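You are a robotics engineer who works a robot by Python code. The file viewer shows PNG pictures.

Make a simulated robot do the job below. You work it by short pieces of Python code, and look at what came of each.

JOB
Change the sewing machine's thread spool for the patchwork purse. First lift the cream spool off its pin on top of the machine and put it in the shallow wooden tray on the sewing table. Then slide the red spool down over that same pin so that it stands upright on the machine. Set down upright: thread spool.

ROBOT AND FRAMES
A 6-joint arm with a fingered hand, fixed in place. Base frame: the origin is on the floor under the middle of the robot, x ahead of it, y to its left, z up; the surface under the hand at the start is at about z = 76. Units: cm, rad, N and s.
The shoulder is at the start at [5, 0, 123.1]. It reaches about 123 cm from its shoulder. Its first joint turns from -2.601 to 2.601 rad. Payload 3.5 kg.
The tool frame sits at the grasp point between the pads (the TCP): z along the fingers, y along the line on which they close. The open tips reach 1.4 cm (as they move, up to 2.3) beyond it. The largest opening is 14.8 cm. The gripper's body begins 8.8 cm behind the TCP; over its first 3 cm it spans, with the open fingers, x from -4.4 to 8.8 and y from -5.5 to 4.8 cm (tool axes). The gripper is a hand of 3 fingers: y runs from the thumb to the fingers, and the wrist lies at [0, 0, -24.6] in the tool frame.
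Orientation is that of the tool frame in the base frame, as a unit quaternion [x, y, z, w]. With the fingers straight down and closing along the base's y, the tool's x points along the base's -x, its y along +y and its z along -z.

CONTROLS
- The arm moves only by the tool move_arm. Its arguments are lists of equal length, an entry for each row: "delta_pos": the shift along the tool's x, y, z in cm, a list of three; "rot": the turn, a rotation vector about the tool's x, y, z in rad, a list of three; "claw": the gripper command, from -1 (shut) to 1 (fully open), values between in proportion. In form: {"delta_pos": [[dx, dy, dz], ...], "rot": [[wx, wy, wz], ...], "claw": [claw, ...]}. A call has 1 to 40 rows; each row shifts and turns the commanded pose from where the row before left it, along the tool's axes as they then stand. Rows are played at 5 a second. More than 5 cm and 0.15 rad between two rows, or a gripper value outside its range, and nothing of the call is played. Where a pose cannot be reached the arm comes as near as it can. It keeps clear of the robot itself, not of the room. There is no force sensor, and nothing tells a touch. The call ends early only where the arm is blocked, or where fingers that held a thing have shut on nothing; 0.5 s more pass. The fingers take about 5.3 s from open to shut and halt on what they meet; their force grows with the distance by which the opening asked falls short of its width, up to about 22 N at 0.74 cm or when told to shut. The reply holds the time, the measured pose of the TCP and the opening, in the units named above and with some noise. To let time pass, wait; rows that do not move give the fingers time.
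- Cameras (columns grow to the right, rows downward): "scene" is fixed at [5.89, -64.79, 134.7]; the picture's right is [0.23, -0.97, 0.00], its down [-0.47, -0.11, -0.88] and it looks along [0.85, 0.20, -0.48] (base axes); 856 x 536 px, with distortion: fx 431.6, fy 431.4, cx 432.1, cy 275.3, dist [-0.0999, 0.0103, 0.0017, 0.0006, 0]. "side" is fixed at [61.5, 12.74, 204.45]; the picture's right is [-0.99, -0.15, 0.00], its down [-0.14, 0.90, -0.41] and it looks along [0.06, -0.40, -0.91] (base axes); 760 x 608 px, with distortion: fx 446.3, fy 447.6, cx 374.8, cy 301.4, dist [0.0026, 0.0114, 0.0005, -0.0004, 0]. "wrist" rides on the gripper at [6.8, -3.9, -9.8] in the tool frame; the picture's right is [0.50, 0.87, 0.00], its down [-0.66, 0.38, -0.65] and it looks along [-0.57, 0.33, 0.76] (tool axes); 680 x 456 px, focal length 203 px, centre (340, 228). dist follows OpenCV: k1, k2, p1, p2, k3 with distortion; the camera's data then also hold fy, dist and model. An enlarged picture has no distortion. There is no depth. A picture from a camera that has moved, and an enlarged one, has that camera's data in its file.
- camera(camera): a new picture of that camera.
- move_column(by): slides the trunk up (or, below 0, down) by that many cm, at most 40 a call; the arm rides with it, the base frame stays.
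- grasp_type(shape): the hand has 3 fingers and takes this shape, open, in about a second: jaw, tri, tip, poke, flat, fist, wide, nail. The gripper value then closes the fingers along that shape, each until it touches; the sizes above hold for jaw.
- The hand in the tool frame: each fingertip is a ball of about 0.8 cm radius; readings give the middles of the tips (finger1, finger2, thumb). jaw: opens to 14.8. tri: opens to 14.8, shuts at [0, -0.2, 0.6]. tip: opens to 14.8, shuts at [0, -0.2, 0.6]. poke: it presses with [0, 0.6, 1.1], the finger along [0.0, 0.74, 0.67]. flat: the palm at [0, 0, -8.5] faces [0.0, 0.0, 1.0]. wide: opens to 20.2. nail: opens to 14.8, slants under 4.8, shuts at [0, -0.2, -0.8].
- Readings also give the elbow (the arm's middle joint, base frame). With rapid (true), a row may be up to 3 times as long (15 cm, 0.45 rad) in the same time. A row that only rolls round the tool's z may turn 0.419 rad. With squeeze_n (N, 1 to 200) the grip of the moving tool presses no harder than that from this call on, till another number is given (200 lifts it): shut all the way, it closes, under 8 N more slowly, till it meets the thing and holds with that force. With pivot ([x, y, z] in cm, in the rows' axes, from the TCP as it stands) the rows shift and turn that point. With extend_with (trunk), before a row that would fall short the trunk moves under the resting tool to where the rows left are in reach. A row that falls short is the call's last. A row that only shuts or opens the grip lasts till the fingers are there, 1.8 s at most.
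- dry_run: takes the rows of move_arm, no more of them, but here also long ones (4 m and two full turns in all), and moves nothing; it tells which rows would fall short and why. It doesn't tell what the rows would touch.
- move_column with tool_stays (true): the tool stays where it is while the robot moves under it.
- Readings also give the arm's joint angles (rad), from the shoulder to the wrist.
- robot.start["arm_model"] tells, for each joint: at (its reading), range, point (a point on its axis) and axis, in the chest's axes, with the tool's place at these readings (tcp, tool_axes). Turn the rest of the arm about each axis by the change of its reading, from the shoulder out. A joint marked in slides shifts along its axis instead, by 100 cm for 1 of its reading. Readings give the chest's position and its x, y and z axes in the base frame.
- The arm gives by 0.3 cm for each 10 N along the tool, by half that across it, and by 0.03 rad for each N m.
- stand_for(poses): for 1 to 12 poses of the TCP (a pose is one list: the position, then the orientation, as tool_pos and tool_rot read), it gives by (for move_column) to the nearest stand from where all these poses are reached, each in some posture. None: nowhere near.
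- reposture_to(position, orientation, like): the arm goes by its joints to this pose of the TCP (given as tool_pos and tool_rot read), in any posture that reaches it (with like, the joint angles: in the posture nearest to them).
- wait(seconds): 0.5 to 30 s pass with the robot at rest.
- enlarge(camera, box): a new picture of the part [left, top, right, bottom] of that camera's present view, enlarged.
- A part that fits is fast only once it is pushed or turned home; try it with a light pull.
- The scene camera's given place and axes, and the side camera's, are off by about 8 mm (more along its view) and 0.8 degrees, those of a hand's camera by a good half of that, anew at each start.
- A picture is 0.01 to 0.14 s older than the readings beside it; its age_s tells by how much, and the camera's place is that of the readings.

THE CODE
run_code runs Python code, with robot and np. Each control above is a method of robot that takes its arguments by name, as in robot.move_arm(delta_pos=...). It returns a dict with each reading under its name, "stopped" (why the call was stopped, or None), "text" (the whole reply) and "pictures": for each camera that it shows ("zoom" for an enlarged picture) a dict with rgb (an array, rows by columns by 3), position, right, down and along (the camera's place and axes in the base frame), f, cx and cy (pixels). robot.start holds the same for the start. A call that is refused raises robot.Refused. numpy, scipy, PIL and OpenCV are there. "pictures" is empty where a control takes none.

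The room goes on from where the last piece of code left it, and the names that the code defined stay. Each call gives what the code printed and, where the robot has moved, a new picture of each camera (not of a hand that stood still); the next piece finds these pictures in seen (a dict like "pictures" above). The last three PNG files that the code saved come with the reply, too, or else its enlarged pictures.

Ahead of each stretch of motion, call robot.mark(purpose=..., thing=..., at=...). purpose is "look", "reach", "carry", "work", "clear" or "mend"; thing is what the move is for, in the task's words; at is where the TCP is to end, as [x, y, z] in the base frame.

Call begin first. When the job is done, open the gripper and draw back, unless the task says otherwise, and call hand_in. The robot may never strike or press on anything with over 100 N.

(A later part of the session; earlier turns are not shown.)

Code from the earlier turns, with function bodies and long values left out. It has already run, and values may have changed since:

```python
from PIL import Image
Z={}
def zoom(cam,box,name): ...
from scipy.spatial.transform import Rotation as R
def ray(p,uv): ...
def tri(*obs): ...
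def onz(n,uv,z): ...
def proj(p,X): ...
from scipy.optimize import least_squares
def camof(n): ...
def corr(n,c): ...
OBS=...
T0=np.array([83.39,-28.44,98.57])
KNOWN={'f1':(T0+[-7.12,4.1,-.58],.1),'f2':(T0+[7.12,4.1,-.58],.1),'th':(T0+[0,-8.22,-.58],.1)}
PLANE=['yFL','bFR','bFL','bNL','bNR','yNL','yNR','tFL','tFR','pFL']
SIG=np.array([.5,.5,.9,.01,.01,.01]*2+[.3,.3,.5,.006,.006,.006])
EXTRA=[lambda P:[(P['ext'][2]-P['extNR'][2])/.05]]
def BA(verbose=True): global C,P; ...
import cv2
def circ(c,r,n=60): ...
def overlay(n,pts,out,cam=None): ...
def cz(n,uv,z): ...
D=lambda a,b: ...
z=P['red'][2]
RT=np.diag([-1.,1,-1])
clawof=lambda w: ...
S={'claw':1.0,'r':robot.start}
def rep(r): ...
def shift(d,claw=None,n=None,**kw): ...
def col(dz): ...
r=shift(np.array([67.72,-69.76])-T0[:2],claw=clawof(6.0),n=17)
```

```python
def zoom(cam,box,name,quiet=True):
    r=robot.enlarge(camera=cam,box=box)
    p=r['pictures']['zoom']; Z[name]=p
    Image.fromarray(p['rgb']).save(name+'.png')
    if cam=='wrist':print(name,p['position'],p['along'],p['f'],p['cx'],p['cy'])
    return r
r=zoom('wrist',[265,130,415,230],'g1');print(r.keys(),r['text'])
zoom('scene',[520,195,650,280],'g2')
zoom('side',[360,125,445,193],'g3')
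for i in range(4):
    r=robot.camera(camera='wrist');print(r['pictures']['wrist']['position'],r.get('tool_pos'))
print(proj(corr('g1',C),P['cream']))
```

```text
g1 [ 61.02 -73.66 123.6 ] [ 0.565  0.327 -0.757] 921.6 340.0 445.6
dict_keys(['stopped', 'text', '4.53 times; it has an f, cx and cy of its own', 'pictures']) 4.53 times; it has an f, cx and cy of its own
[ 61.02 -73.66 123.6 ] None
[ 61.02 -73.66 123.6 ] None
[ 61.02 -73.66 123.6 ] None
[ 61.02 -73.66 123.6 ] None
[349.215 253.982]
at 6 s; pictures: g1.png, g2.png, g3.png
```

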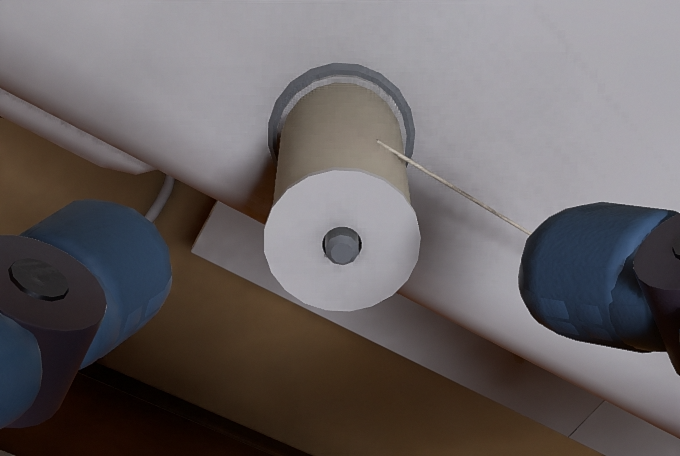

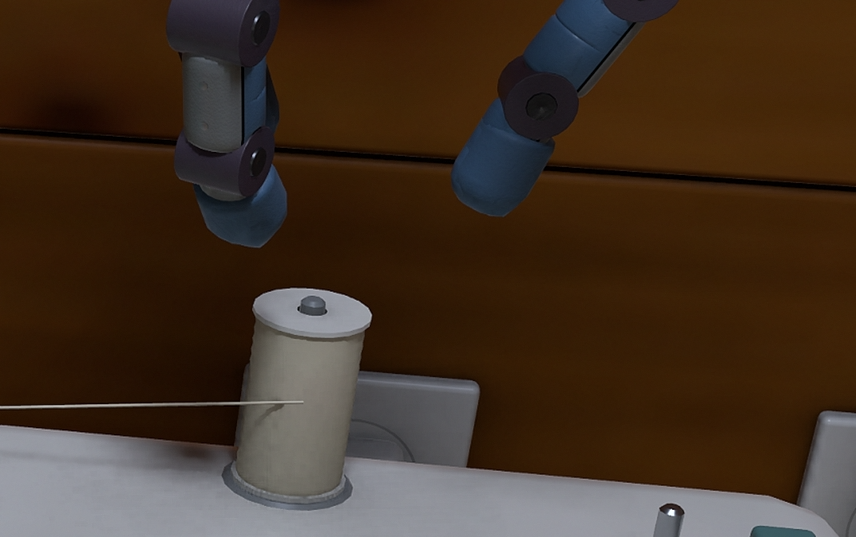

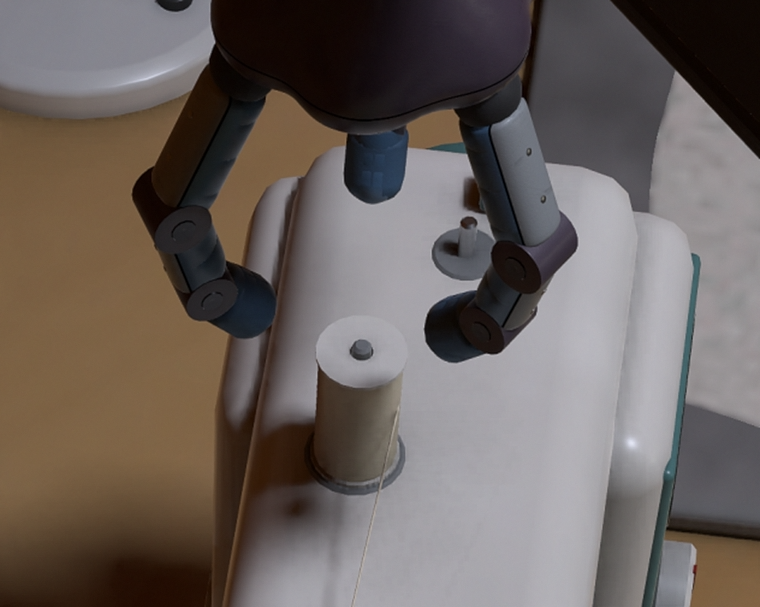

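```python
zoom('wrist',[20,0,290,181],'g4')
zoom('wrist',[440,60,680,230],'g5')
```

```text
g4 [ 61.02 -73.66 123.6 ] [ 0.565  0.327 -0.757] 512.0 805.9 574.2
g5 [ 61.02 -73.66 123.6 ] [ 0.565  0.327 -0.757] 545.3 -232.0 450.6
at 6 s; pictures: g4.png, g5.png
```

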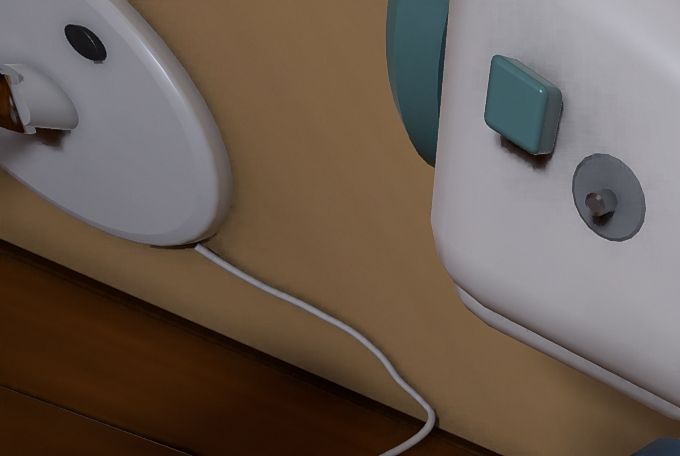

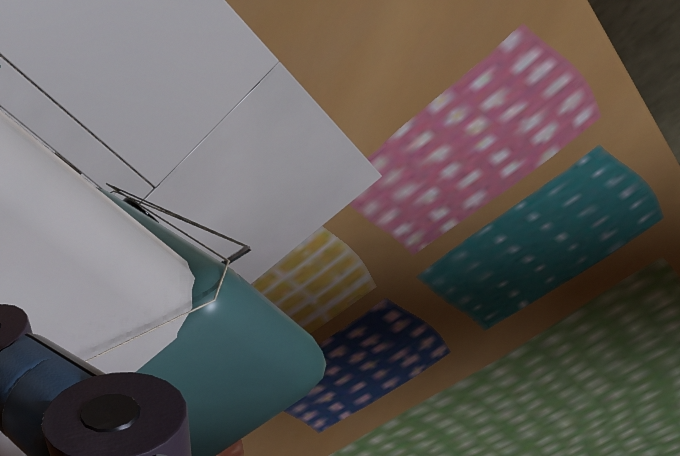

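```python
OBS['cream'].append(('g1',(342,243),3))
OBS['pin'].append(('g1',(343,249),4))
OBS['wpin'].append(('g4',(596,205),3))
OBS['wbase'].append(('g4',(609,199),3))
OBS['lamp'].append(('g4',(83,42),3))
for k,uv in dict(pFL=(417,254),tFR=(419,276),tFL=(486,330),yNL=(376,285),bNR=(385,298),bNL=(451,351),bFL=(320,433)).items():OBS[k].append(('g5',uv,2))
OBS['extNL']=[('g5',(381,175),2),('d2',(701,428),2)]
OBS['extFR']=[('g1',(190,250),3),('e2',(110,476),2)]
EXTRA.append(lambda P:[(P['ext'][2]-P['extNL'][2])/.05,(P['ext'][2]-P['extFR'][2])/.05])
T1=np.array([67.74,-69.8,113.95])
OBS['th1']=[('g2',(492,181),6),('g3',(375,177),5),('g1',(112,268),12)];KNOWN['th1']=(T1+[0,-3.66,-.58],.1)
OBS['f11']=[('g2',(249,213),6),('g3',(453,330),5),('g1',(581,270),12)];KNOWN['f11']=(T1+[-3.18,1.88,-.58],.1)
OBS['f21']=[('g3',(248,309),5)];KNOWN['f21']=(T1+[3.18,1.88,-.58],.1)
BA(['cream','pin','red','blue','bob1','bob2','bob3','trNL','trNR','trFR','trFL'])
z=P['cream'][2];print('cream flange',D(cz('b1',(271.5,262),z),cz('b1',(362.5,262),z)),D(cz('g1',(264,243),z),cz('g1',(420.5,243),z)))
```

```text
cost 17.20186147591719 table 76.04510621054881 0.13865186119899395
[[-0.678 -0.366 -1.186  0.018 -0.009  0.009]
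 [ 0.109 -0.257 -0.815 -0.002 -0.005  0.007]
 [-0.175  0.123 -1.025 -0.004  0.003 -0.001]]
cream [ 67.521 -69.997 109.716] [0.089 0.075 0.093]
pin [ 67.507 -69.975 110.018] [0.1   0.081 0.104]
red [ 82.235 -24.604  80.575] [0.102 0.082 0.14 ]
blue [88.446 18.531 81.078] [0.153 0.157 0.208]
bob1 [92.936 14.455 77.632] [0.193 0.181 0.252]
bob2 [93.335 10.488 77.599] [0.194 0.175 0.249]
bob3 [93.748  6.49  77.621] [0.196 0.17  0.246]
trNL [83.901 25.227 78.122] [0.279 0.286 0.373]
trNR [86.329  1.808 78.147] [0.309 0.261 0.363]
trFR [97.77   3.145 78.15 ] [0.339 0.265 0.39 ]
trFL [95.334 26.578 78.094] [0.309 0.293 0.401]
cream flange 2.7562463972236895 2.7845783908136212
at 6 s; pictures: none, as the robot has not moved
```

```python
robot.mark(purpose='reach',thing='cream spool',at=[67.52,-70.0,108.9])
col(108.9-113.95)
d=RT@np.array([-0.22,-0.17,0])
r=rep(robot.move_arm(delta_pos=[list(d/2)]*2+[[0,0,0]]*2,rot=[[0,0,0]]*4,claw=[clawof(5.4),clawof(4.8),-1,-1],squeeze_n=6));S['claw']=-1
print(r['text'])
zoom('wrist',[265,150,415,250],'h1')
zoom('scene',[520,220,620,295],'h2')
zoom('side',[365,135,450,203],'h3')
```

```text
{'clock': 7.2, 'tool_pos': [67.7, -69.86, 108.88], 'tool_rot': [0.0, 1.0, 0.0, 0.0], 'width': 5.85, 'fingertips': [[3.15, 1.91, 0.57], [-3.21, 1.95, 0.65], [0.0, -3.78, 0.56]], 'stopped': None}
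{'clock': 9.4, 'tool_pos': [67.55, -70.02, 108.93], 'tool_rot': [0.0, 1.0, 0.0, 0.0], 'width': 2.72, 'fingertips': [[1.7, 1.02, 0.55], [-1.68, 1.06, 0.52], [0.0, -2.12, 0.48]], 'stopped': None}
clock: 9.4
tool_pos: [67.55, -70.02, 108.93]
tool_rot: [0.0, 1.0, 0.0, 0.0]
width: 2.72
shape: jaw
fingertips: [[1.7, 1.02, 0.55], [-1.68, 1.06, 0.52], [0.0, -2.12, 0.48]]
joint angles: [0.841, 0.0, 0.222, 0.276, 0.0, -1.571, -2.412]
elbow: [60.92, -62.56, 133.68]
joints allow a turn about the tool's z of: [5.411, -0.524]
trunk travel left (down, up): [-85.0, 12.0]
chest position: [0.04, 0.06, 133.51]
chest axes: [[1.0, 0.0, 0.0001], [0.0, 1.0, 0.0], [-0.0001, 0.0, 1.0]]
h1 [ 60.81 -73.9  118.64] [ 0.566  0.328 -0.756] 921.6 340.0 354.9
at 9 s; pictures: scene, wrist, side, h1.png, h2.png, h3.png
```

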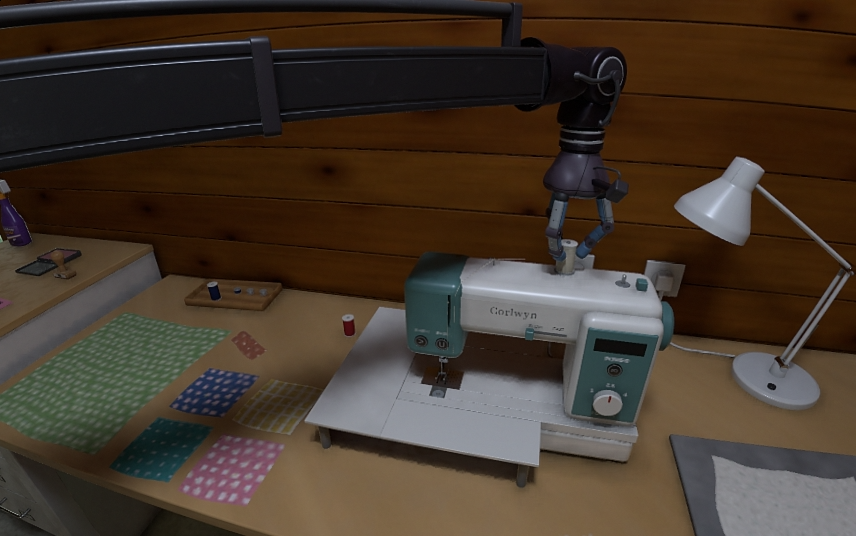

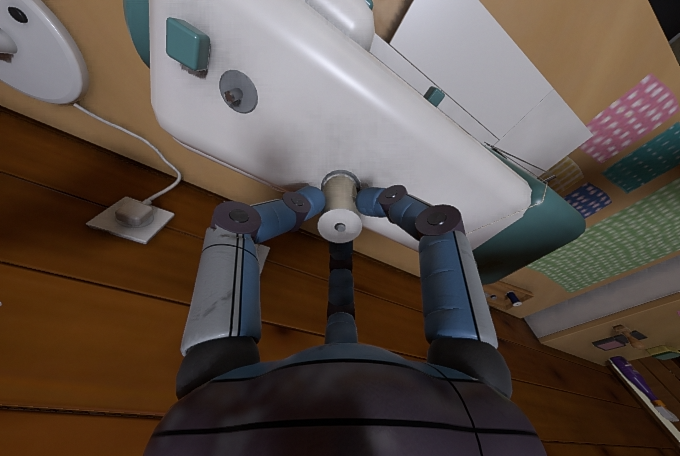

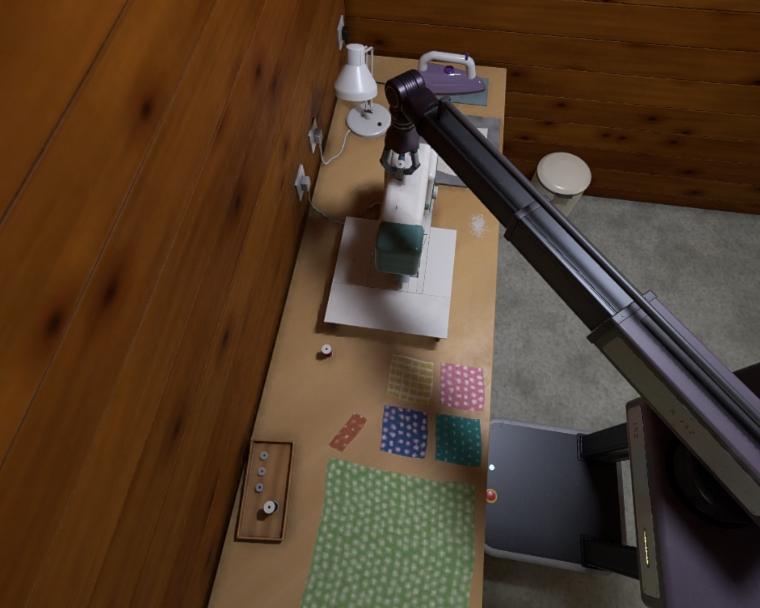

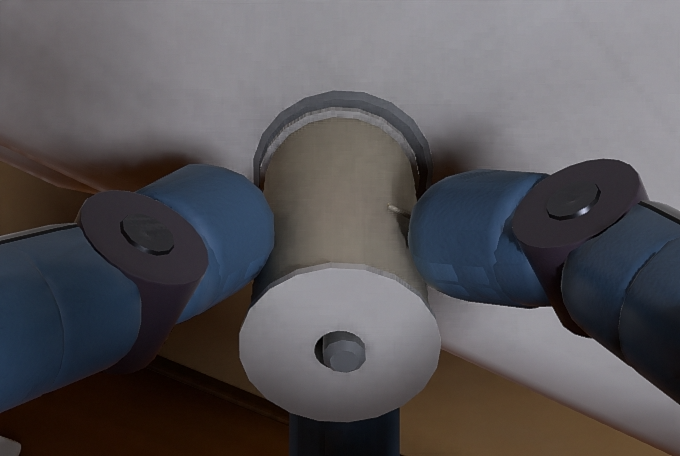

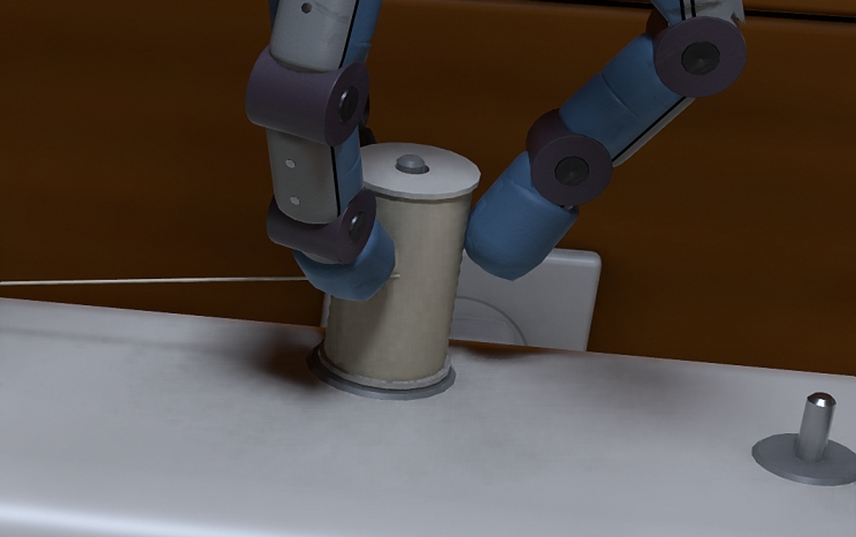

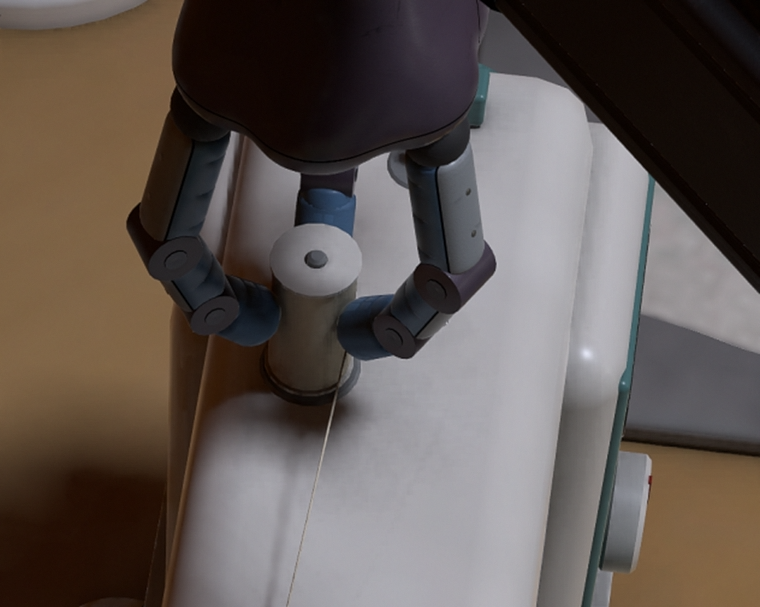

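```python
robot.mark(purpose='carry',thing='cream spool',at=[67.52,-70.0,115.9])
col(7.0)
zoom('wrist',[265,150,415,250],'i1')
zoom('scene',[520,190,620,285],'i2')
zoom('side',[360,125,445,193],'i3')
```

```text
{'clock': 10.8, 'tool_pos': [67.53, -69.97, 115.96], 'tool_rot': [0.0, 1.0, 0.0, 0.0], 'width': 2.72, 'fingertips': [[1.68, 0.93, 0.64], [-1.67, 0.89, 0.48], [0.0, -2.12, 0.48]], 'stopped': None}
i1 [ 60.81 -73.78 125.65] [ 0.567  0.327 -0.756] 921.6 340.0 354.9
at 11 s; pictures: scene, wrist, side, i1.png, i2.png, i3.png
```

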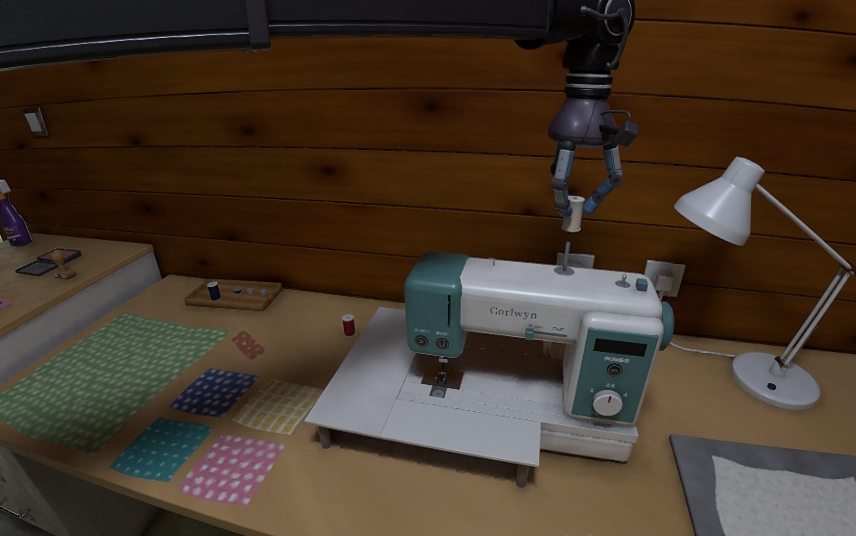

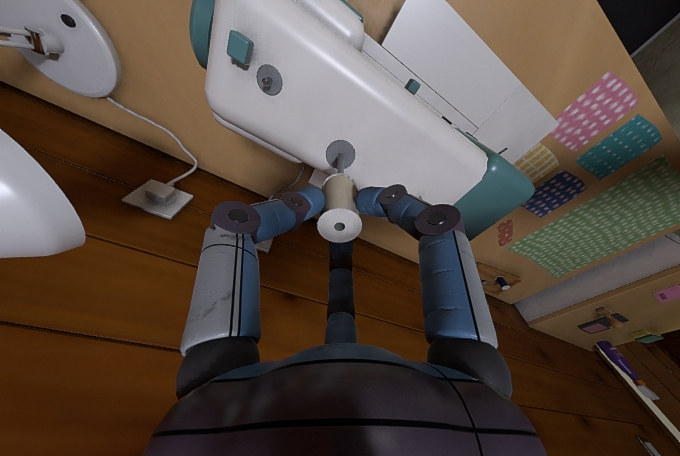

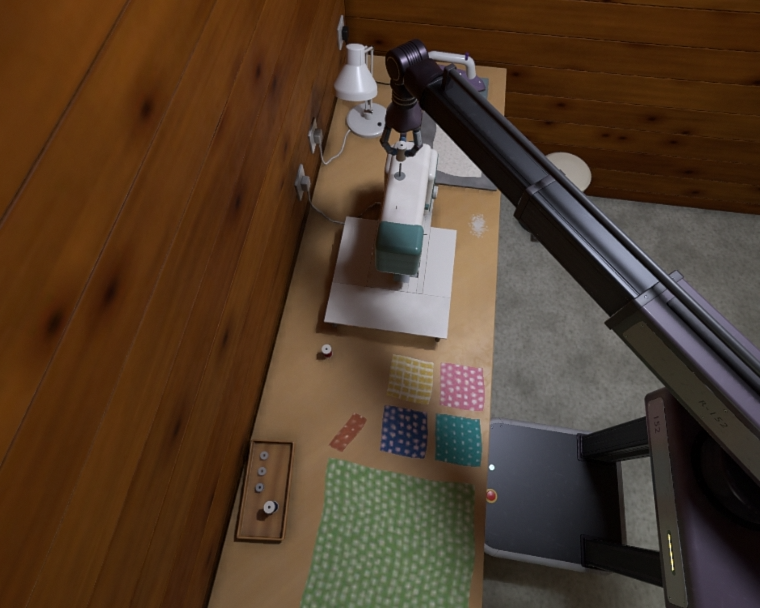

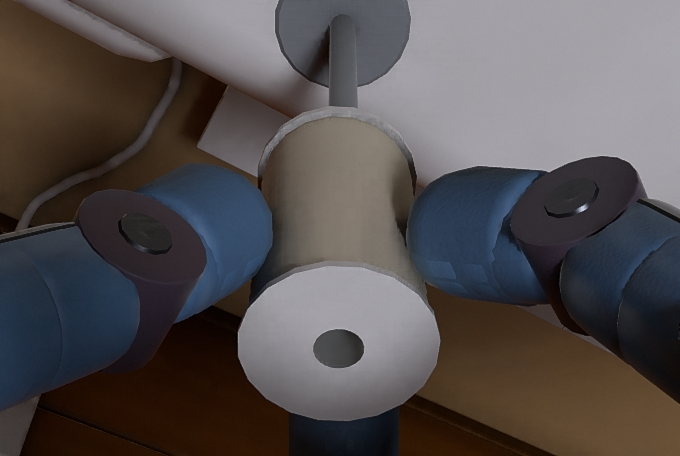

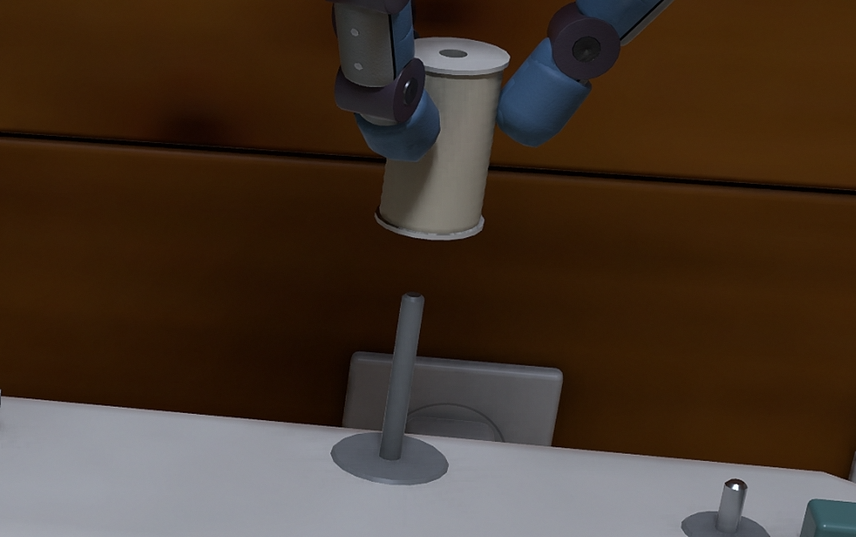

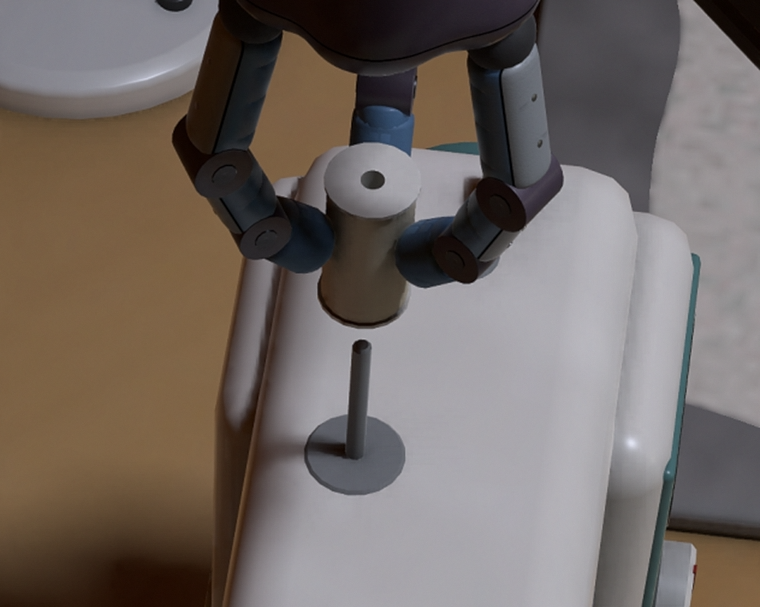

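```python
robot.mark(purpose='carry',thing='cream spool',at=[89.2,9.0,80.25])
shift(np.array([89.2,9.0])-[67.54,-70.0],n=28)
col(82.0-115.95)
zoom('wrist',[230,130,470,291],'j1')
zoom('scene',[175,250,295,325],'j2')
zoom('side',[195,430,345,550],'j3')
```

```text
{'clock': 16.8, 'tool_pos': [89.13, 9.02, 115.9], 'tool_rot': [0.0, 1.0, 0.0, 0.0], 'width': 2.73, 'fingertips': [[1.71, 0.92, 0.47], [-1.67, 0.89, 0.48], [0.0, -2.12, 0.48]], 'stopped': None}
{'clock': 21.1, 'tool_pos': [89.08, 9.05, 81.95], 'tool_rot': [0.0, 1.0, 0.0, 0.0], 'width': 2.71, 'fingertips': [[1.7, 0.94, 0.48], [-1.71, 1.0, 0.5], [0.0, -2.12, 0.48]], 'stopped': None}
j1 [82.53  5.2  91.76] [ 0.566  0.327 -0.757] 575.8 311.7 277.6
at 21 s; pictures: scene, wrist, side, j1.png, j2.png, j3.png
```

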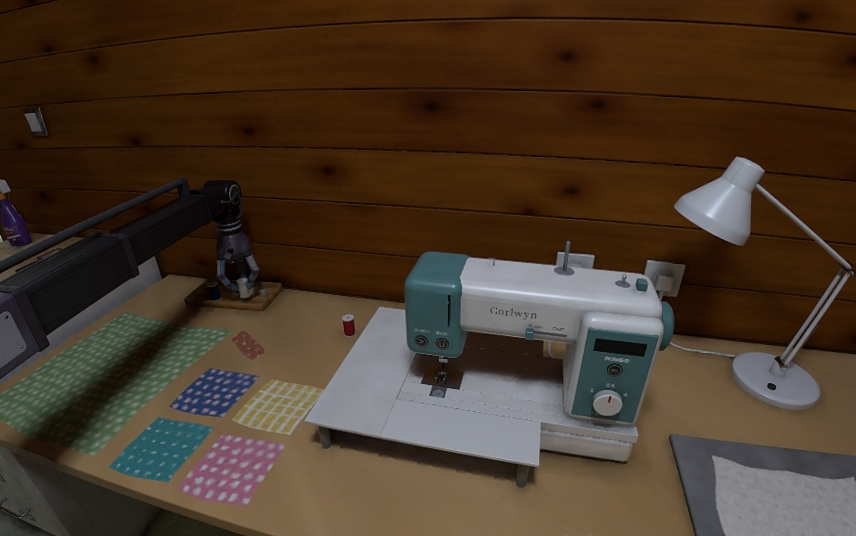

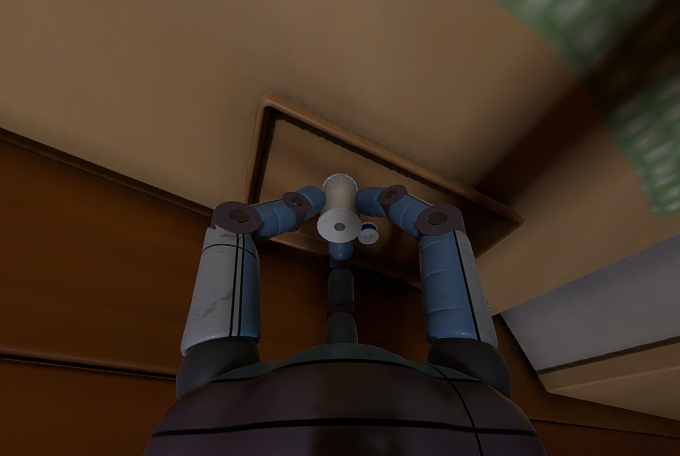

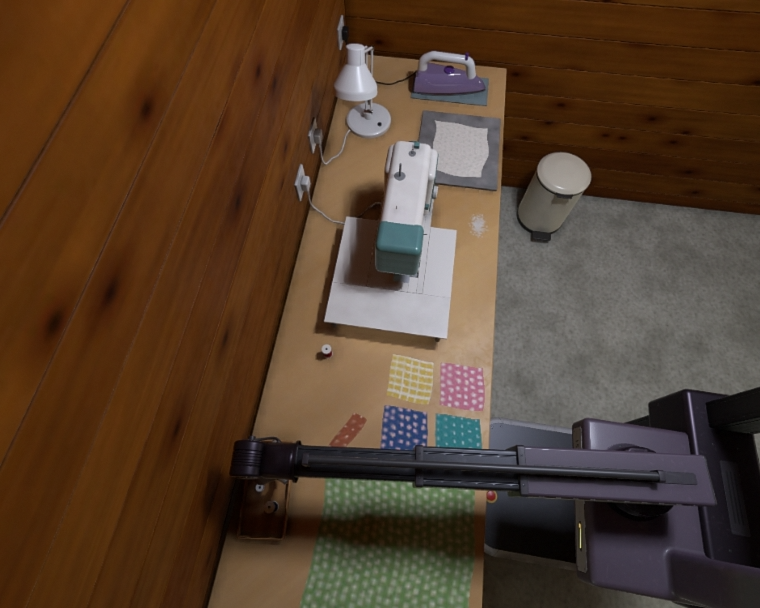

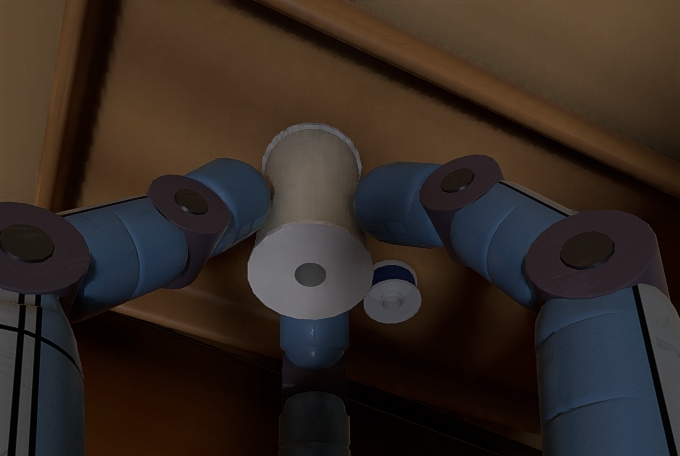

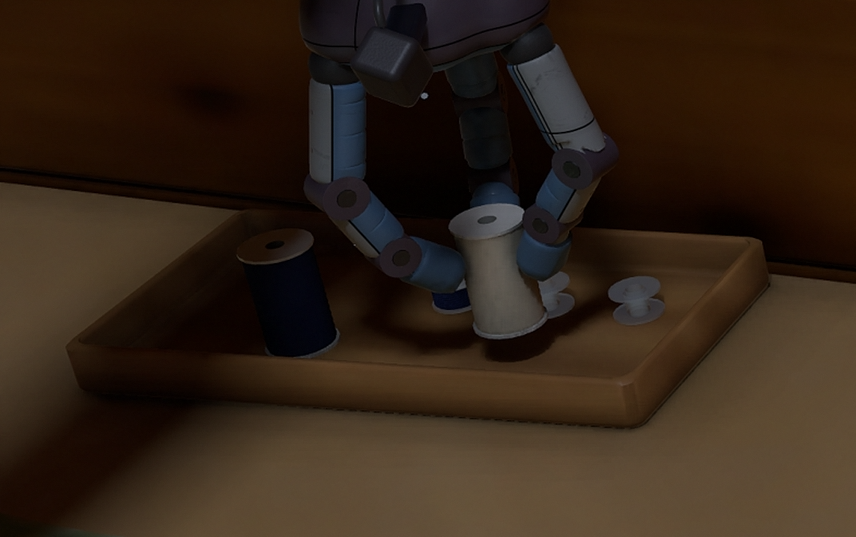

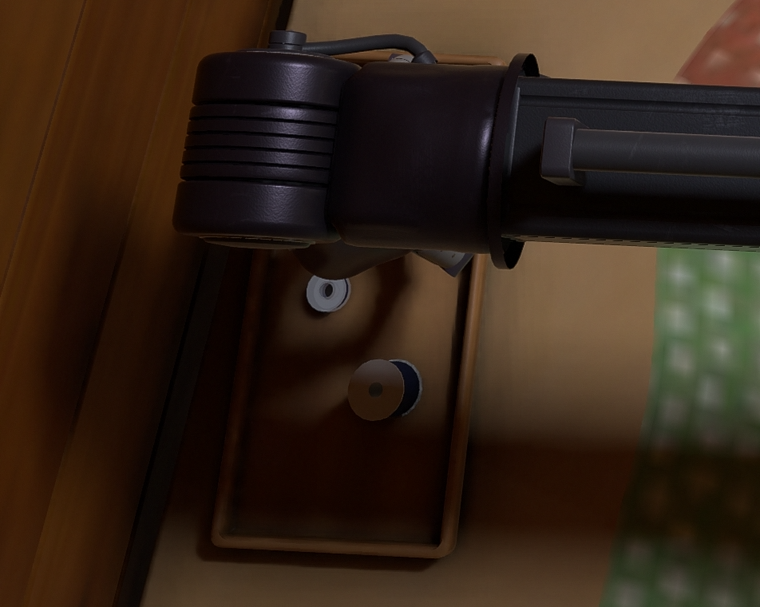

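```python
OBS['bob1'].append(('j1',(393,302),2))
OBS['ci']=[('i1',(339,348),2),('i2',(453,54),2),('i3',(373,179),2)]
OBS['cj']=[('j1',(310,274),1.5),('j2',(487,220),2)]
OBS['pbase']=[('i2',(390,456),3),('i3',(355,452),2),('i1',(343,28),3)]
EXTRA.append(lambda P:list((P['cj']-P['ci']-np.array([89.17-67.53,9.03+69.97,81.98-115.95]))/.07)+list((P['pin'][:2]-P['pbase'][:2])/.03))
BA(['cream','pin','pbase','ci','cj','red','blue','bob1','bob2','bob3'])
```

```text
cost 21.011196521011353 table 76.07079225732365 0.1203699023148606
[[-0.718 -0.377 -1.186  0.018 -0.009  0.009]
 [-0.039 -0.219 -0.743 -0.001 -0.004  0.006]
 [-0.167  0.087 -1.026 -0.004  0.003 -0.001]]
cream [ 67.51  -69.994 109.727] [0.088 0.073 0.09 ]
pin [ 67.525 -69.961 110.012] [0.088 0.075 0.099]
red [ 82.203 -24.628  80.612] [0.098 0.079 0.117]
blue [88.422 18.47  81.102] [0.143 0.139 0.164]
bob1 [92.886 14.393 77.654] [0.165 0.147 0.206]
bob2 [93.302 10.429 77.63 ] [0.187 0.162 0.215]
bob3 [93.714  6.434 77.653] [0.189 0.158 0.214]
ci [ 67.564 -70.068 116.804] [0.083 0.07  0.086]
cj [89.286  8.92  82.887] [0.093 0.077 0.097]
pbase [ 67.532 -69.955 105.165] [0.087 0.076 0.104]
at 21 s; pictures: none, as the robot has not moved
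```

```python
robot.mark(purpose='carry',thing='cream spool',at=[89.2,9.0,80.15])
col(-1.82)
zoom('wrist',[230,130,470,291],'k1')
zoom('scene',[175,250,295,325],'k2')
```

```text
{'clock': 22.1, 'tool_pos': [89.12, 9.12, 80.2], 'tool_rot': [0.0, 1.0, 0.0, 0.0], 'width': 2.74, 'fingertips': [[1.7, 0.94, 0.48], [-1.71, 1.0, 0.5], [0.0, -2.12, 0.48]], 'stopped': None}
k1 [82.39  5.16 89.93] [ 0.566  0.328 -0.756] 575.8 311.7 277.6
at 22 s; pictures: scene, wrist, side, k1.png, k2.png
```

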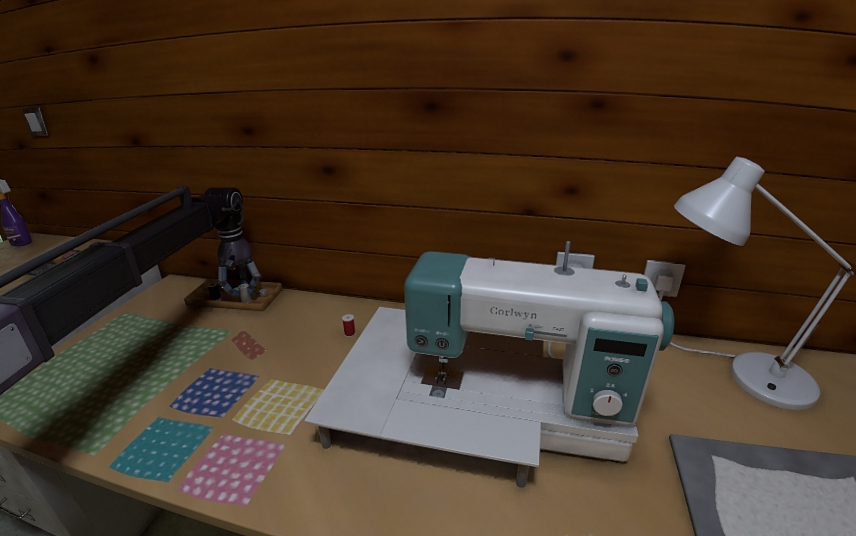

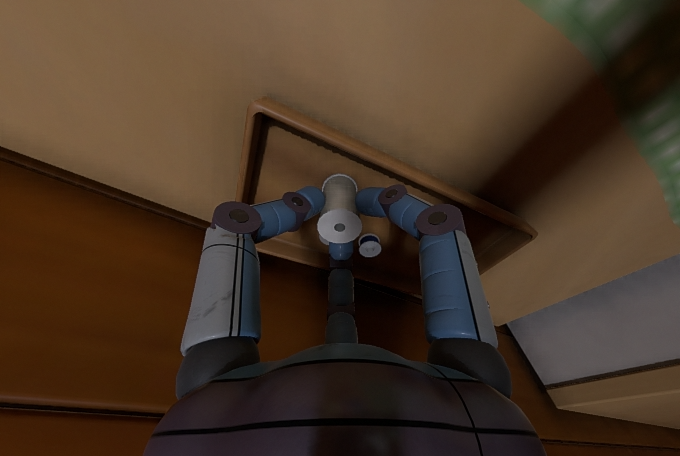

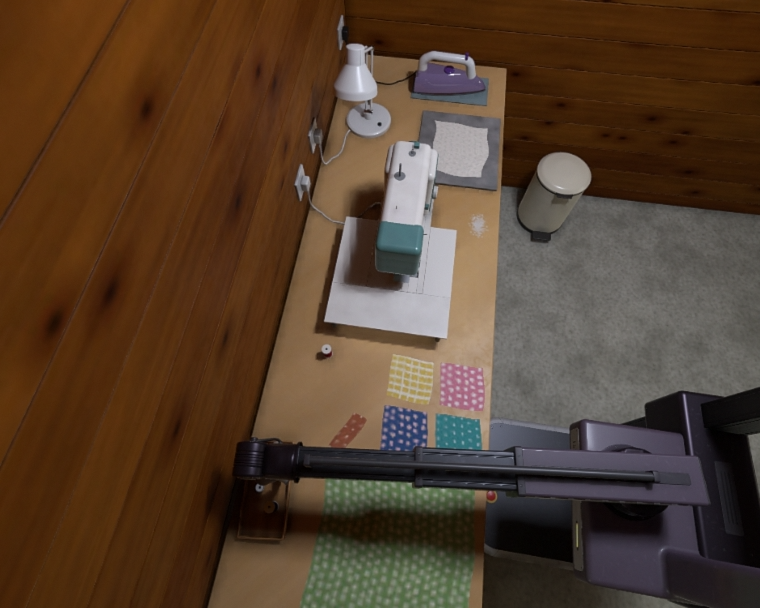

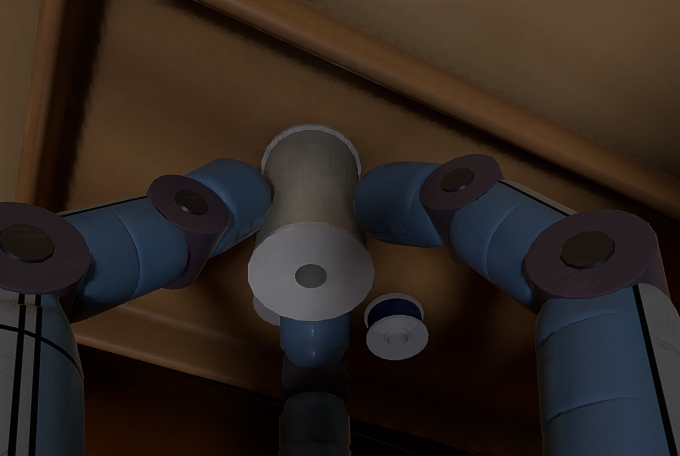

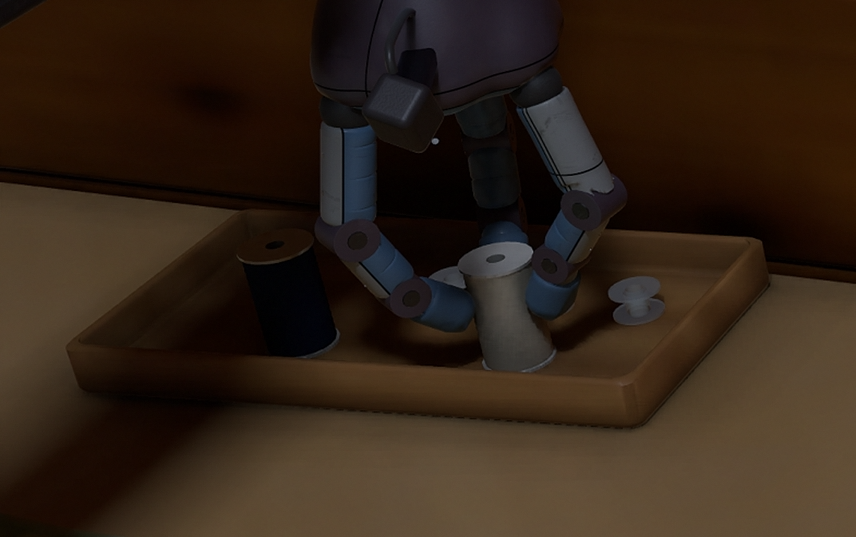

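```python
robot.mark(purpose='clear',thing='cream spool',at=[89.2,9.0,85.0])
S['claw']=clawof(5.2)
rep(robot.move_arm(delta_pos=[[0,0,0]],rot=[[0,0,0]],claw=[S['claw']]))
if S['r']['width']>4.3:
    col(4.85)
zoom('scene',[175,250,295,325],'l2')
def path(d,yaw0,yaw1,n,claw):
    d=np.array([d[0],d[1],0.]);s=(1-np.cos(np.linspace(0,np.pi,n+1)))/2
    dp=[];ro=[]
    for i in range(n):
        M=R.from_rotvec([0,0,yaw0+(yaw1-yaw0)*s[i]]).as_matrix()@RT
        k=s[i+1]-s[i]
        dp.append(list(map(float,M.T@d*k)));ro.append([0,0,float(-(yaw1-yaw0)*k)])
    return dict(delta_pos=dp,rot=ro,claw=[claw]*n)
rows=path(np.array([82.2,-24.63])-[89.17,9.03],0,np.pi/4,13,S['claw'])
print(robot.dry_run(**rows)['text'])
```

```text
{'clock': 23.6, 'tool_pos': [89.13, 9.11, 80.17], 'tool_rot': [0.0, 1.0, 0.0, 0.0], 'width': 5.29, 'fingertips': [[2.98, 1.68, 0.57], [-2.85, 1.73, 0.54], [0.0, -3.36, 0.5]], 'stopped': None}
{'clock': 24.8, 'tool_pos': [89.14, 9.13, 84.94], 'tool_rot': [0.0, 1.0, 0.0, 0.0], 'width': 5.33, 'fingertips': [[2.98, 1.68, 0.57], [-2.85, 1.73, 0.54], [0.0, -3.36, 0.5]], 'stopped': None}
every row is in reach
fingertips at the last pose, as now bent (base frame): [[79.0, -25.5, 84.4], [83.1, -21.4, 84.4], [84.7, -27.0, 84.5]]
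at 25 s; pictures: scene, wrist, side, l2.png
```

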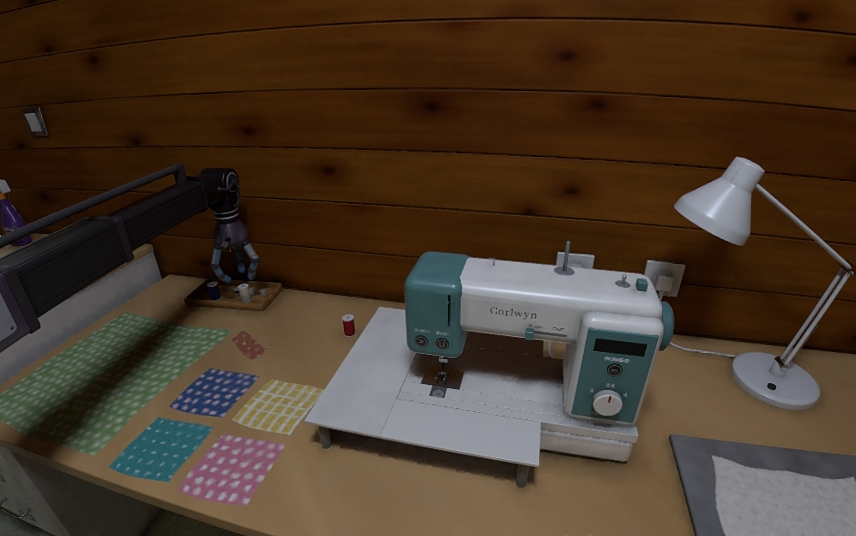

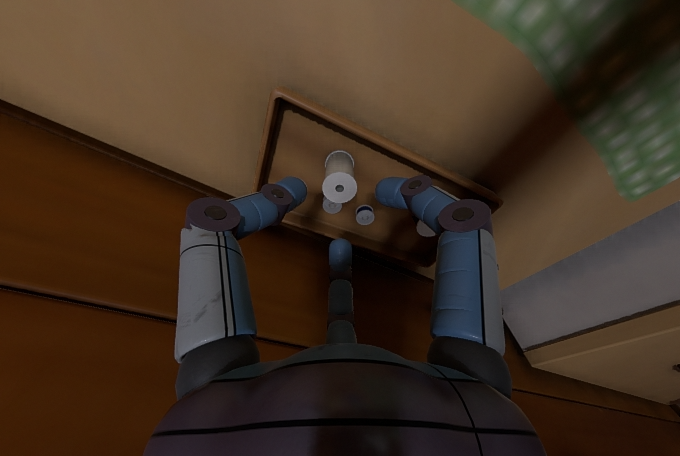

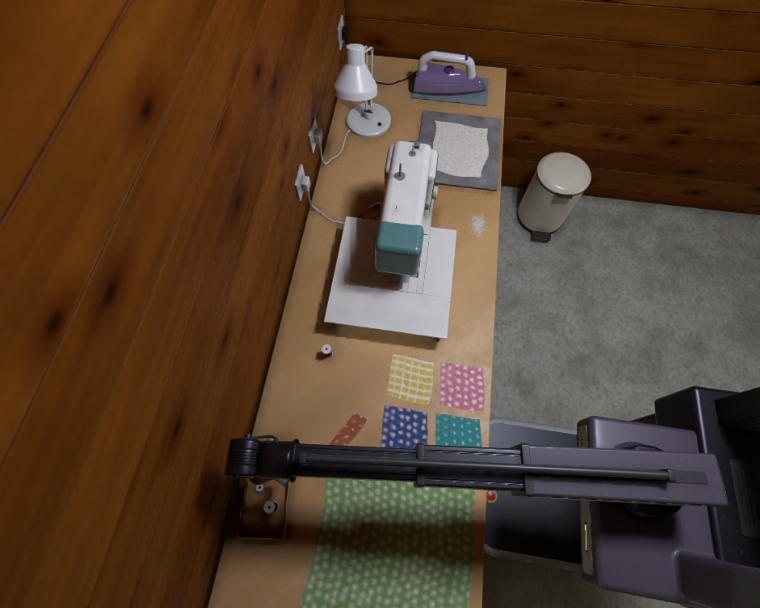

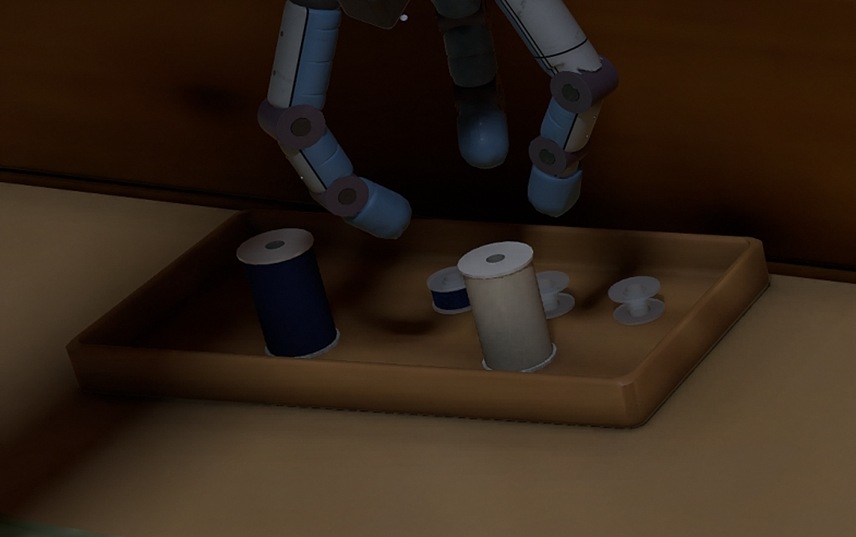

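```python
zoom('wrist',[283,140,397,216],'m0')
robot.mark(purpose='reach',thing='red spool',at=[82.2,-24.63,85.0])
r=rep(robot.move_arm(**rows));print(r['joint angles'])
zoom('wrist',[283,140,397,216],'m1')
zoom('scene',[290,265,410,345],'m2')
```

```text
m0 [82.48  5.3  94.77] [ 0.567  0.327 -0.756] 1212.6 340.0 526.2
{'clock': 27.0, 'tool_pos': [84.05, -14.96, 85.01], 'tool_rot': [-0.276, 0.961, 0.001, 0.001], 'width': 5.33, 'fingertips': [[2.98, 1.68, 0.57], [-2.85, 1.73, 0.54], [0.0, -3.36, 0.5]], 'stopped': None}
[0.188, 0.0, 0.162, 0.202, 0.003, -1.569, -2.318]
m1 [ 80.66 -21.89  94.84] [ 0.31   0.579 -0.754] 1212.6 340.0 526.2
at 27 s; pictures: scene, wrist, side, m0.png, m1.png, m2.png
```

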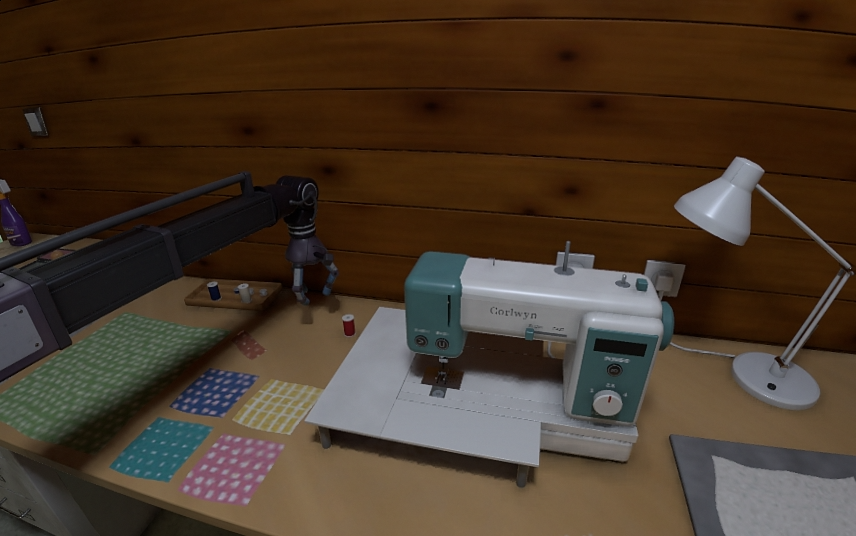

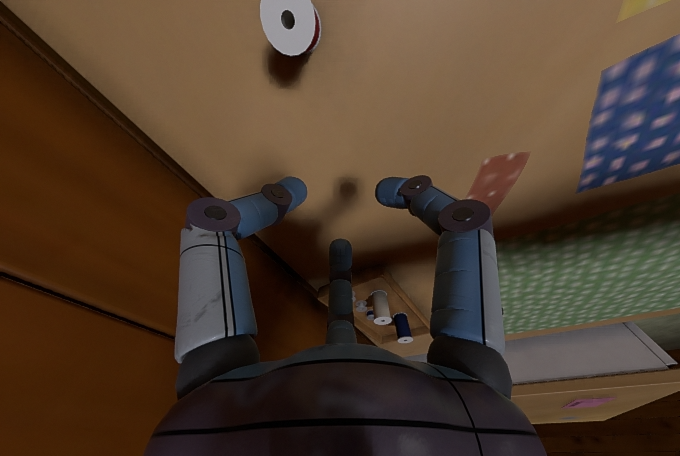

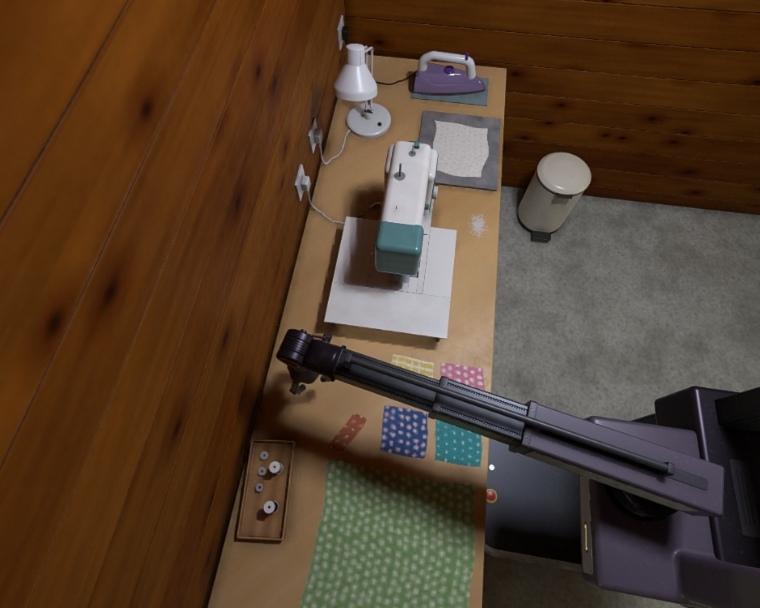

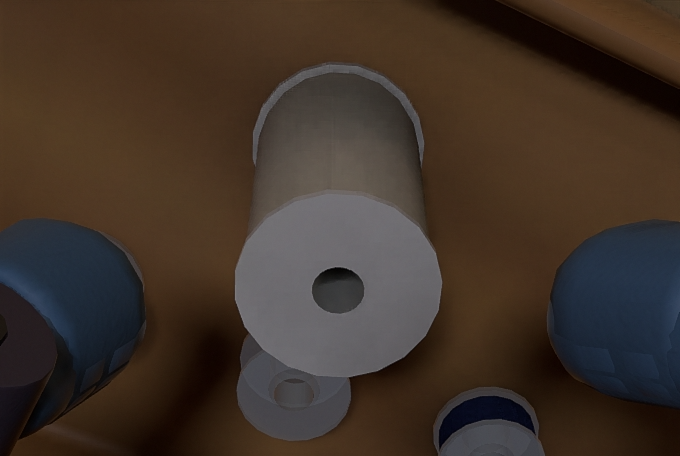

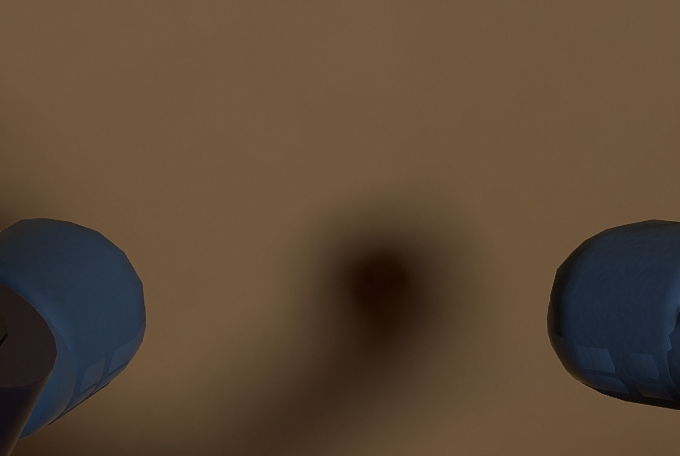

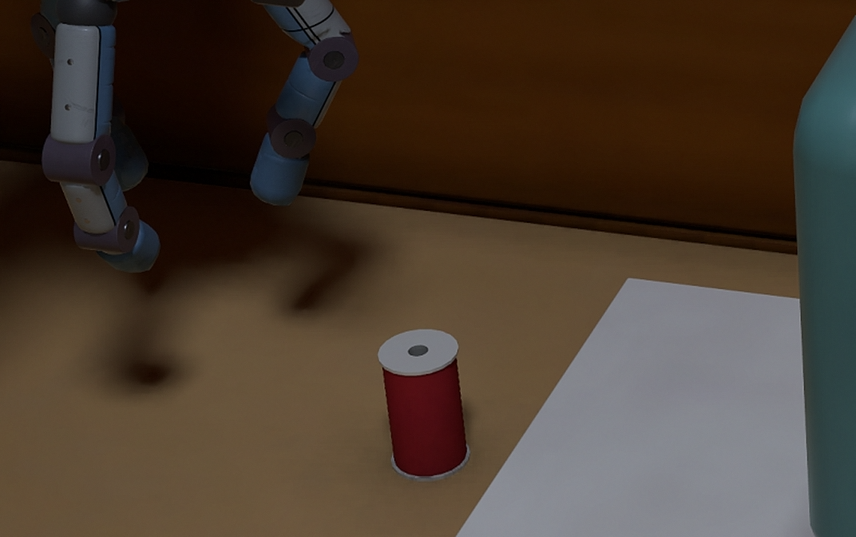

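```python
print(r['text']);print(rows)
zoom('wrist',[235,0,349,76],'m3')
zoom('side',[420,330,760,602],'m4')
```

```text
clock: 27.0
tool_pos: [84.05, -14.96, 85.01]
tool_rot: [-0.276, 0.961, 0.001, 0.001]
width: 5.33
shape: jaw
fingertips: [[2.98, 1.68, 0.57], [-2.85, 1.73, 0.54], [0.0, -3.36, 0.5]]
joint angles: [0.188, 0.0, 0.162, 0.202, 0.003, -1.569, -2.318]
elbow: [74.1, -13.38, 109.42]
out of reach, approached as far as the arm can: row 9 (row 9: the arm can't take that pose from this posture; short by 2.5 cm and 0.052 rad)
joints allow a turn about the tool's z of: [5.236, -0.698]
trunk travel left (down, up): [-61.1, 35.9]
chest position: [0.06, 0.0, 109.56]
chest axes: [[1.0, 0.0, 0.0], [0.0, 1.0, -0.0001], [0.0, 0.0001, 1.0]]
{'delta_pos': [[0.10126776627020873, -0.4890492127195446, 0.0], [0.31431570767643247, -1.4352327010745145, 0.0], [0.5804090353878363, -2.280997465522325, 0.0], [0.9252263802608262, -2.96010357725927, 0.0], [1.3396807970975888, -3.415394803317802, 0.0], [1.7774312583648713, -3.60898454060536, 0.0], [2.164076981071656, -3.5332709563574394, 0.0], [2.4160717414559203, -3.216617576380379, 0.0], [2.463304176762369, -2.71878627946136, 0.0], [2.26744638578562, -2.1158789971124037, 0.0], [1.8302000413359076, -1.4799296925101426, 0.0], [1.1904775730028578, -0.8610751526452343, 0.0], [0.4142610678500681, -0.27894813247391576, 0.0]], 'rot': [[0, 0, -0.011411121612623244], [0, 0, -0.03357019192748344], [0, 0, -0.05377828471020106], [0, 0, -0.07086097906167316], [0, 0, -0.08382549087925963], [0, 0, -0.09191836986020542], [0, 0, -0.09466928729455623], [0, 0, -0.09191836986020546], [0, 0, -0.08382549087925963], [0, 0, -0.07086097906167312], [0, 0, -0.053778284710201144], [0, 0, -0.033570191927483485], [0, 0, -0.011411121612623244]], 'claw': [-0.29729729729729726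, -0.29729729729729726, -0.29729729729729726, -0.29729729729729726, -0.29729729729729726, -0.29729729729729726, -0.29729729729729726, -0.29729729729729726, -0.29729729729729726, -0.29729729729729726, -0.29729729729729726, -0.29729729729729726, -0.29729729729729726]}
m3 [ 80.66 -21.89  94.84] [ 0.31   0.579 -0.754] 1212.6 626.3 1360.0
at 27 s; pictures: m3.png, m4.png
```

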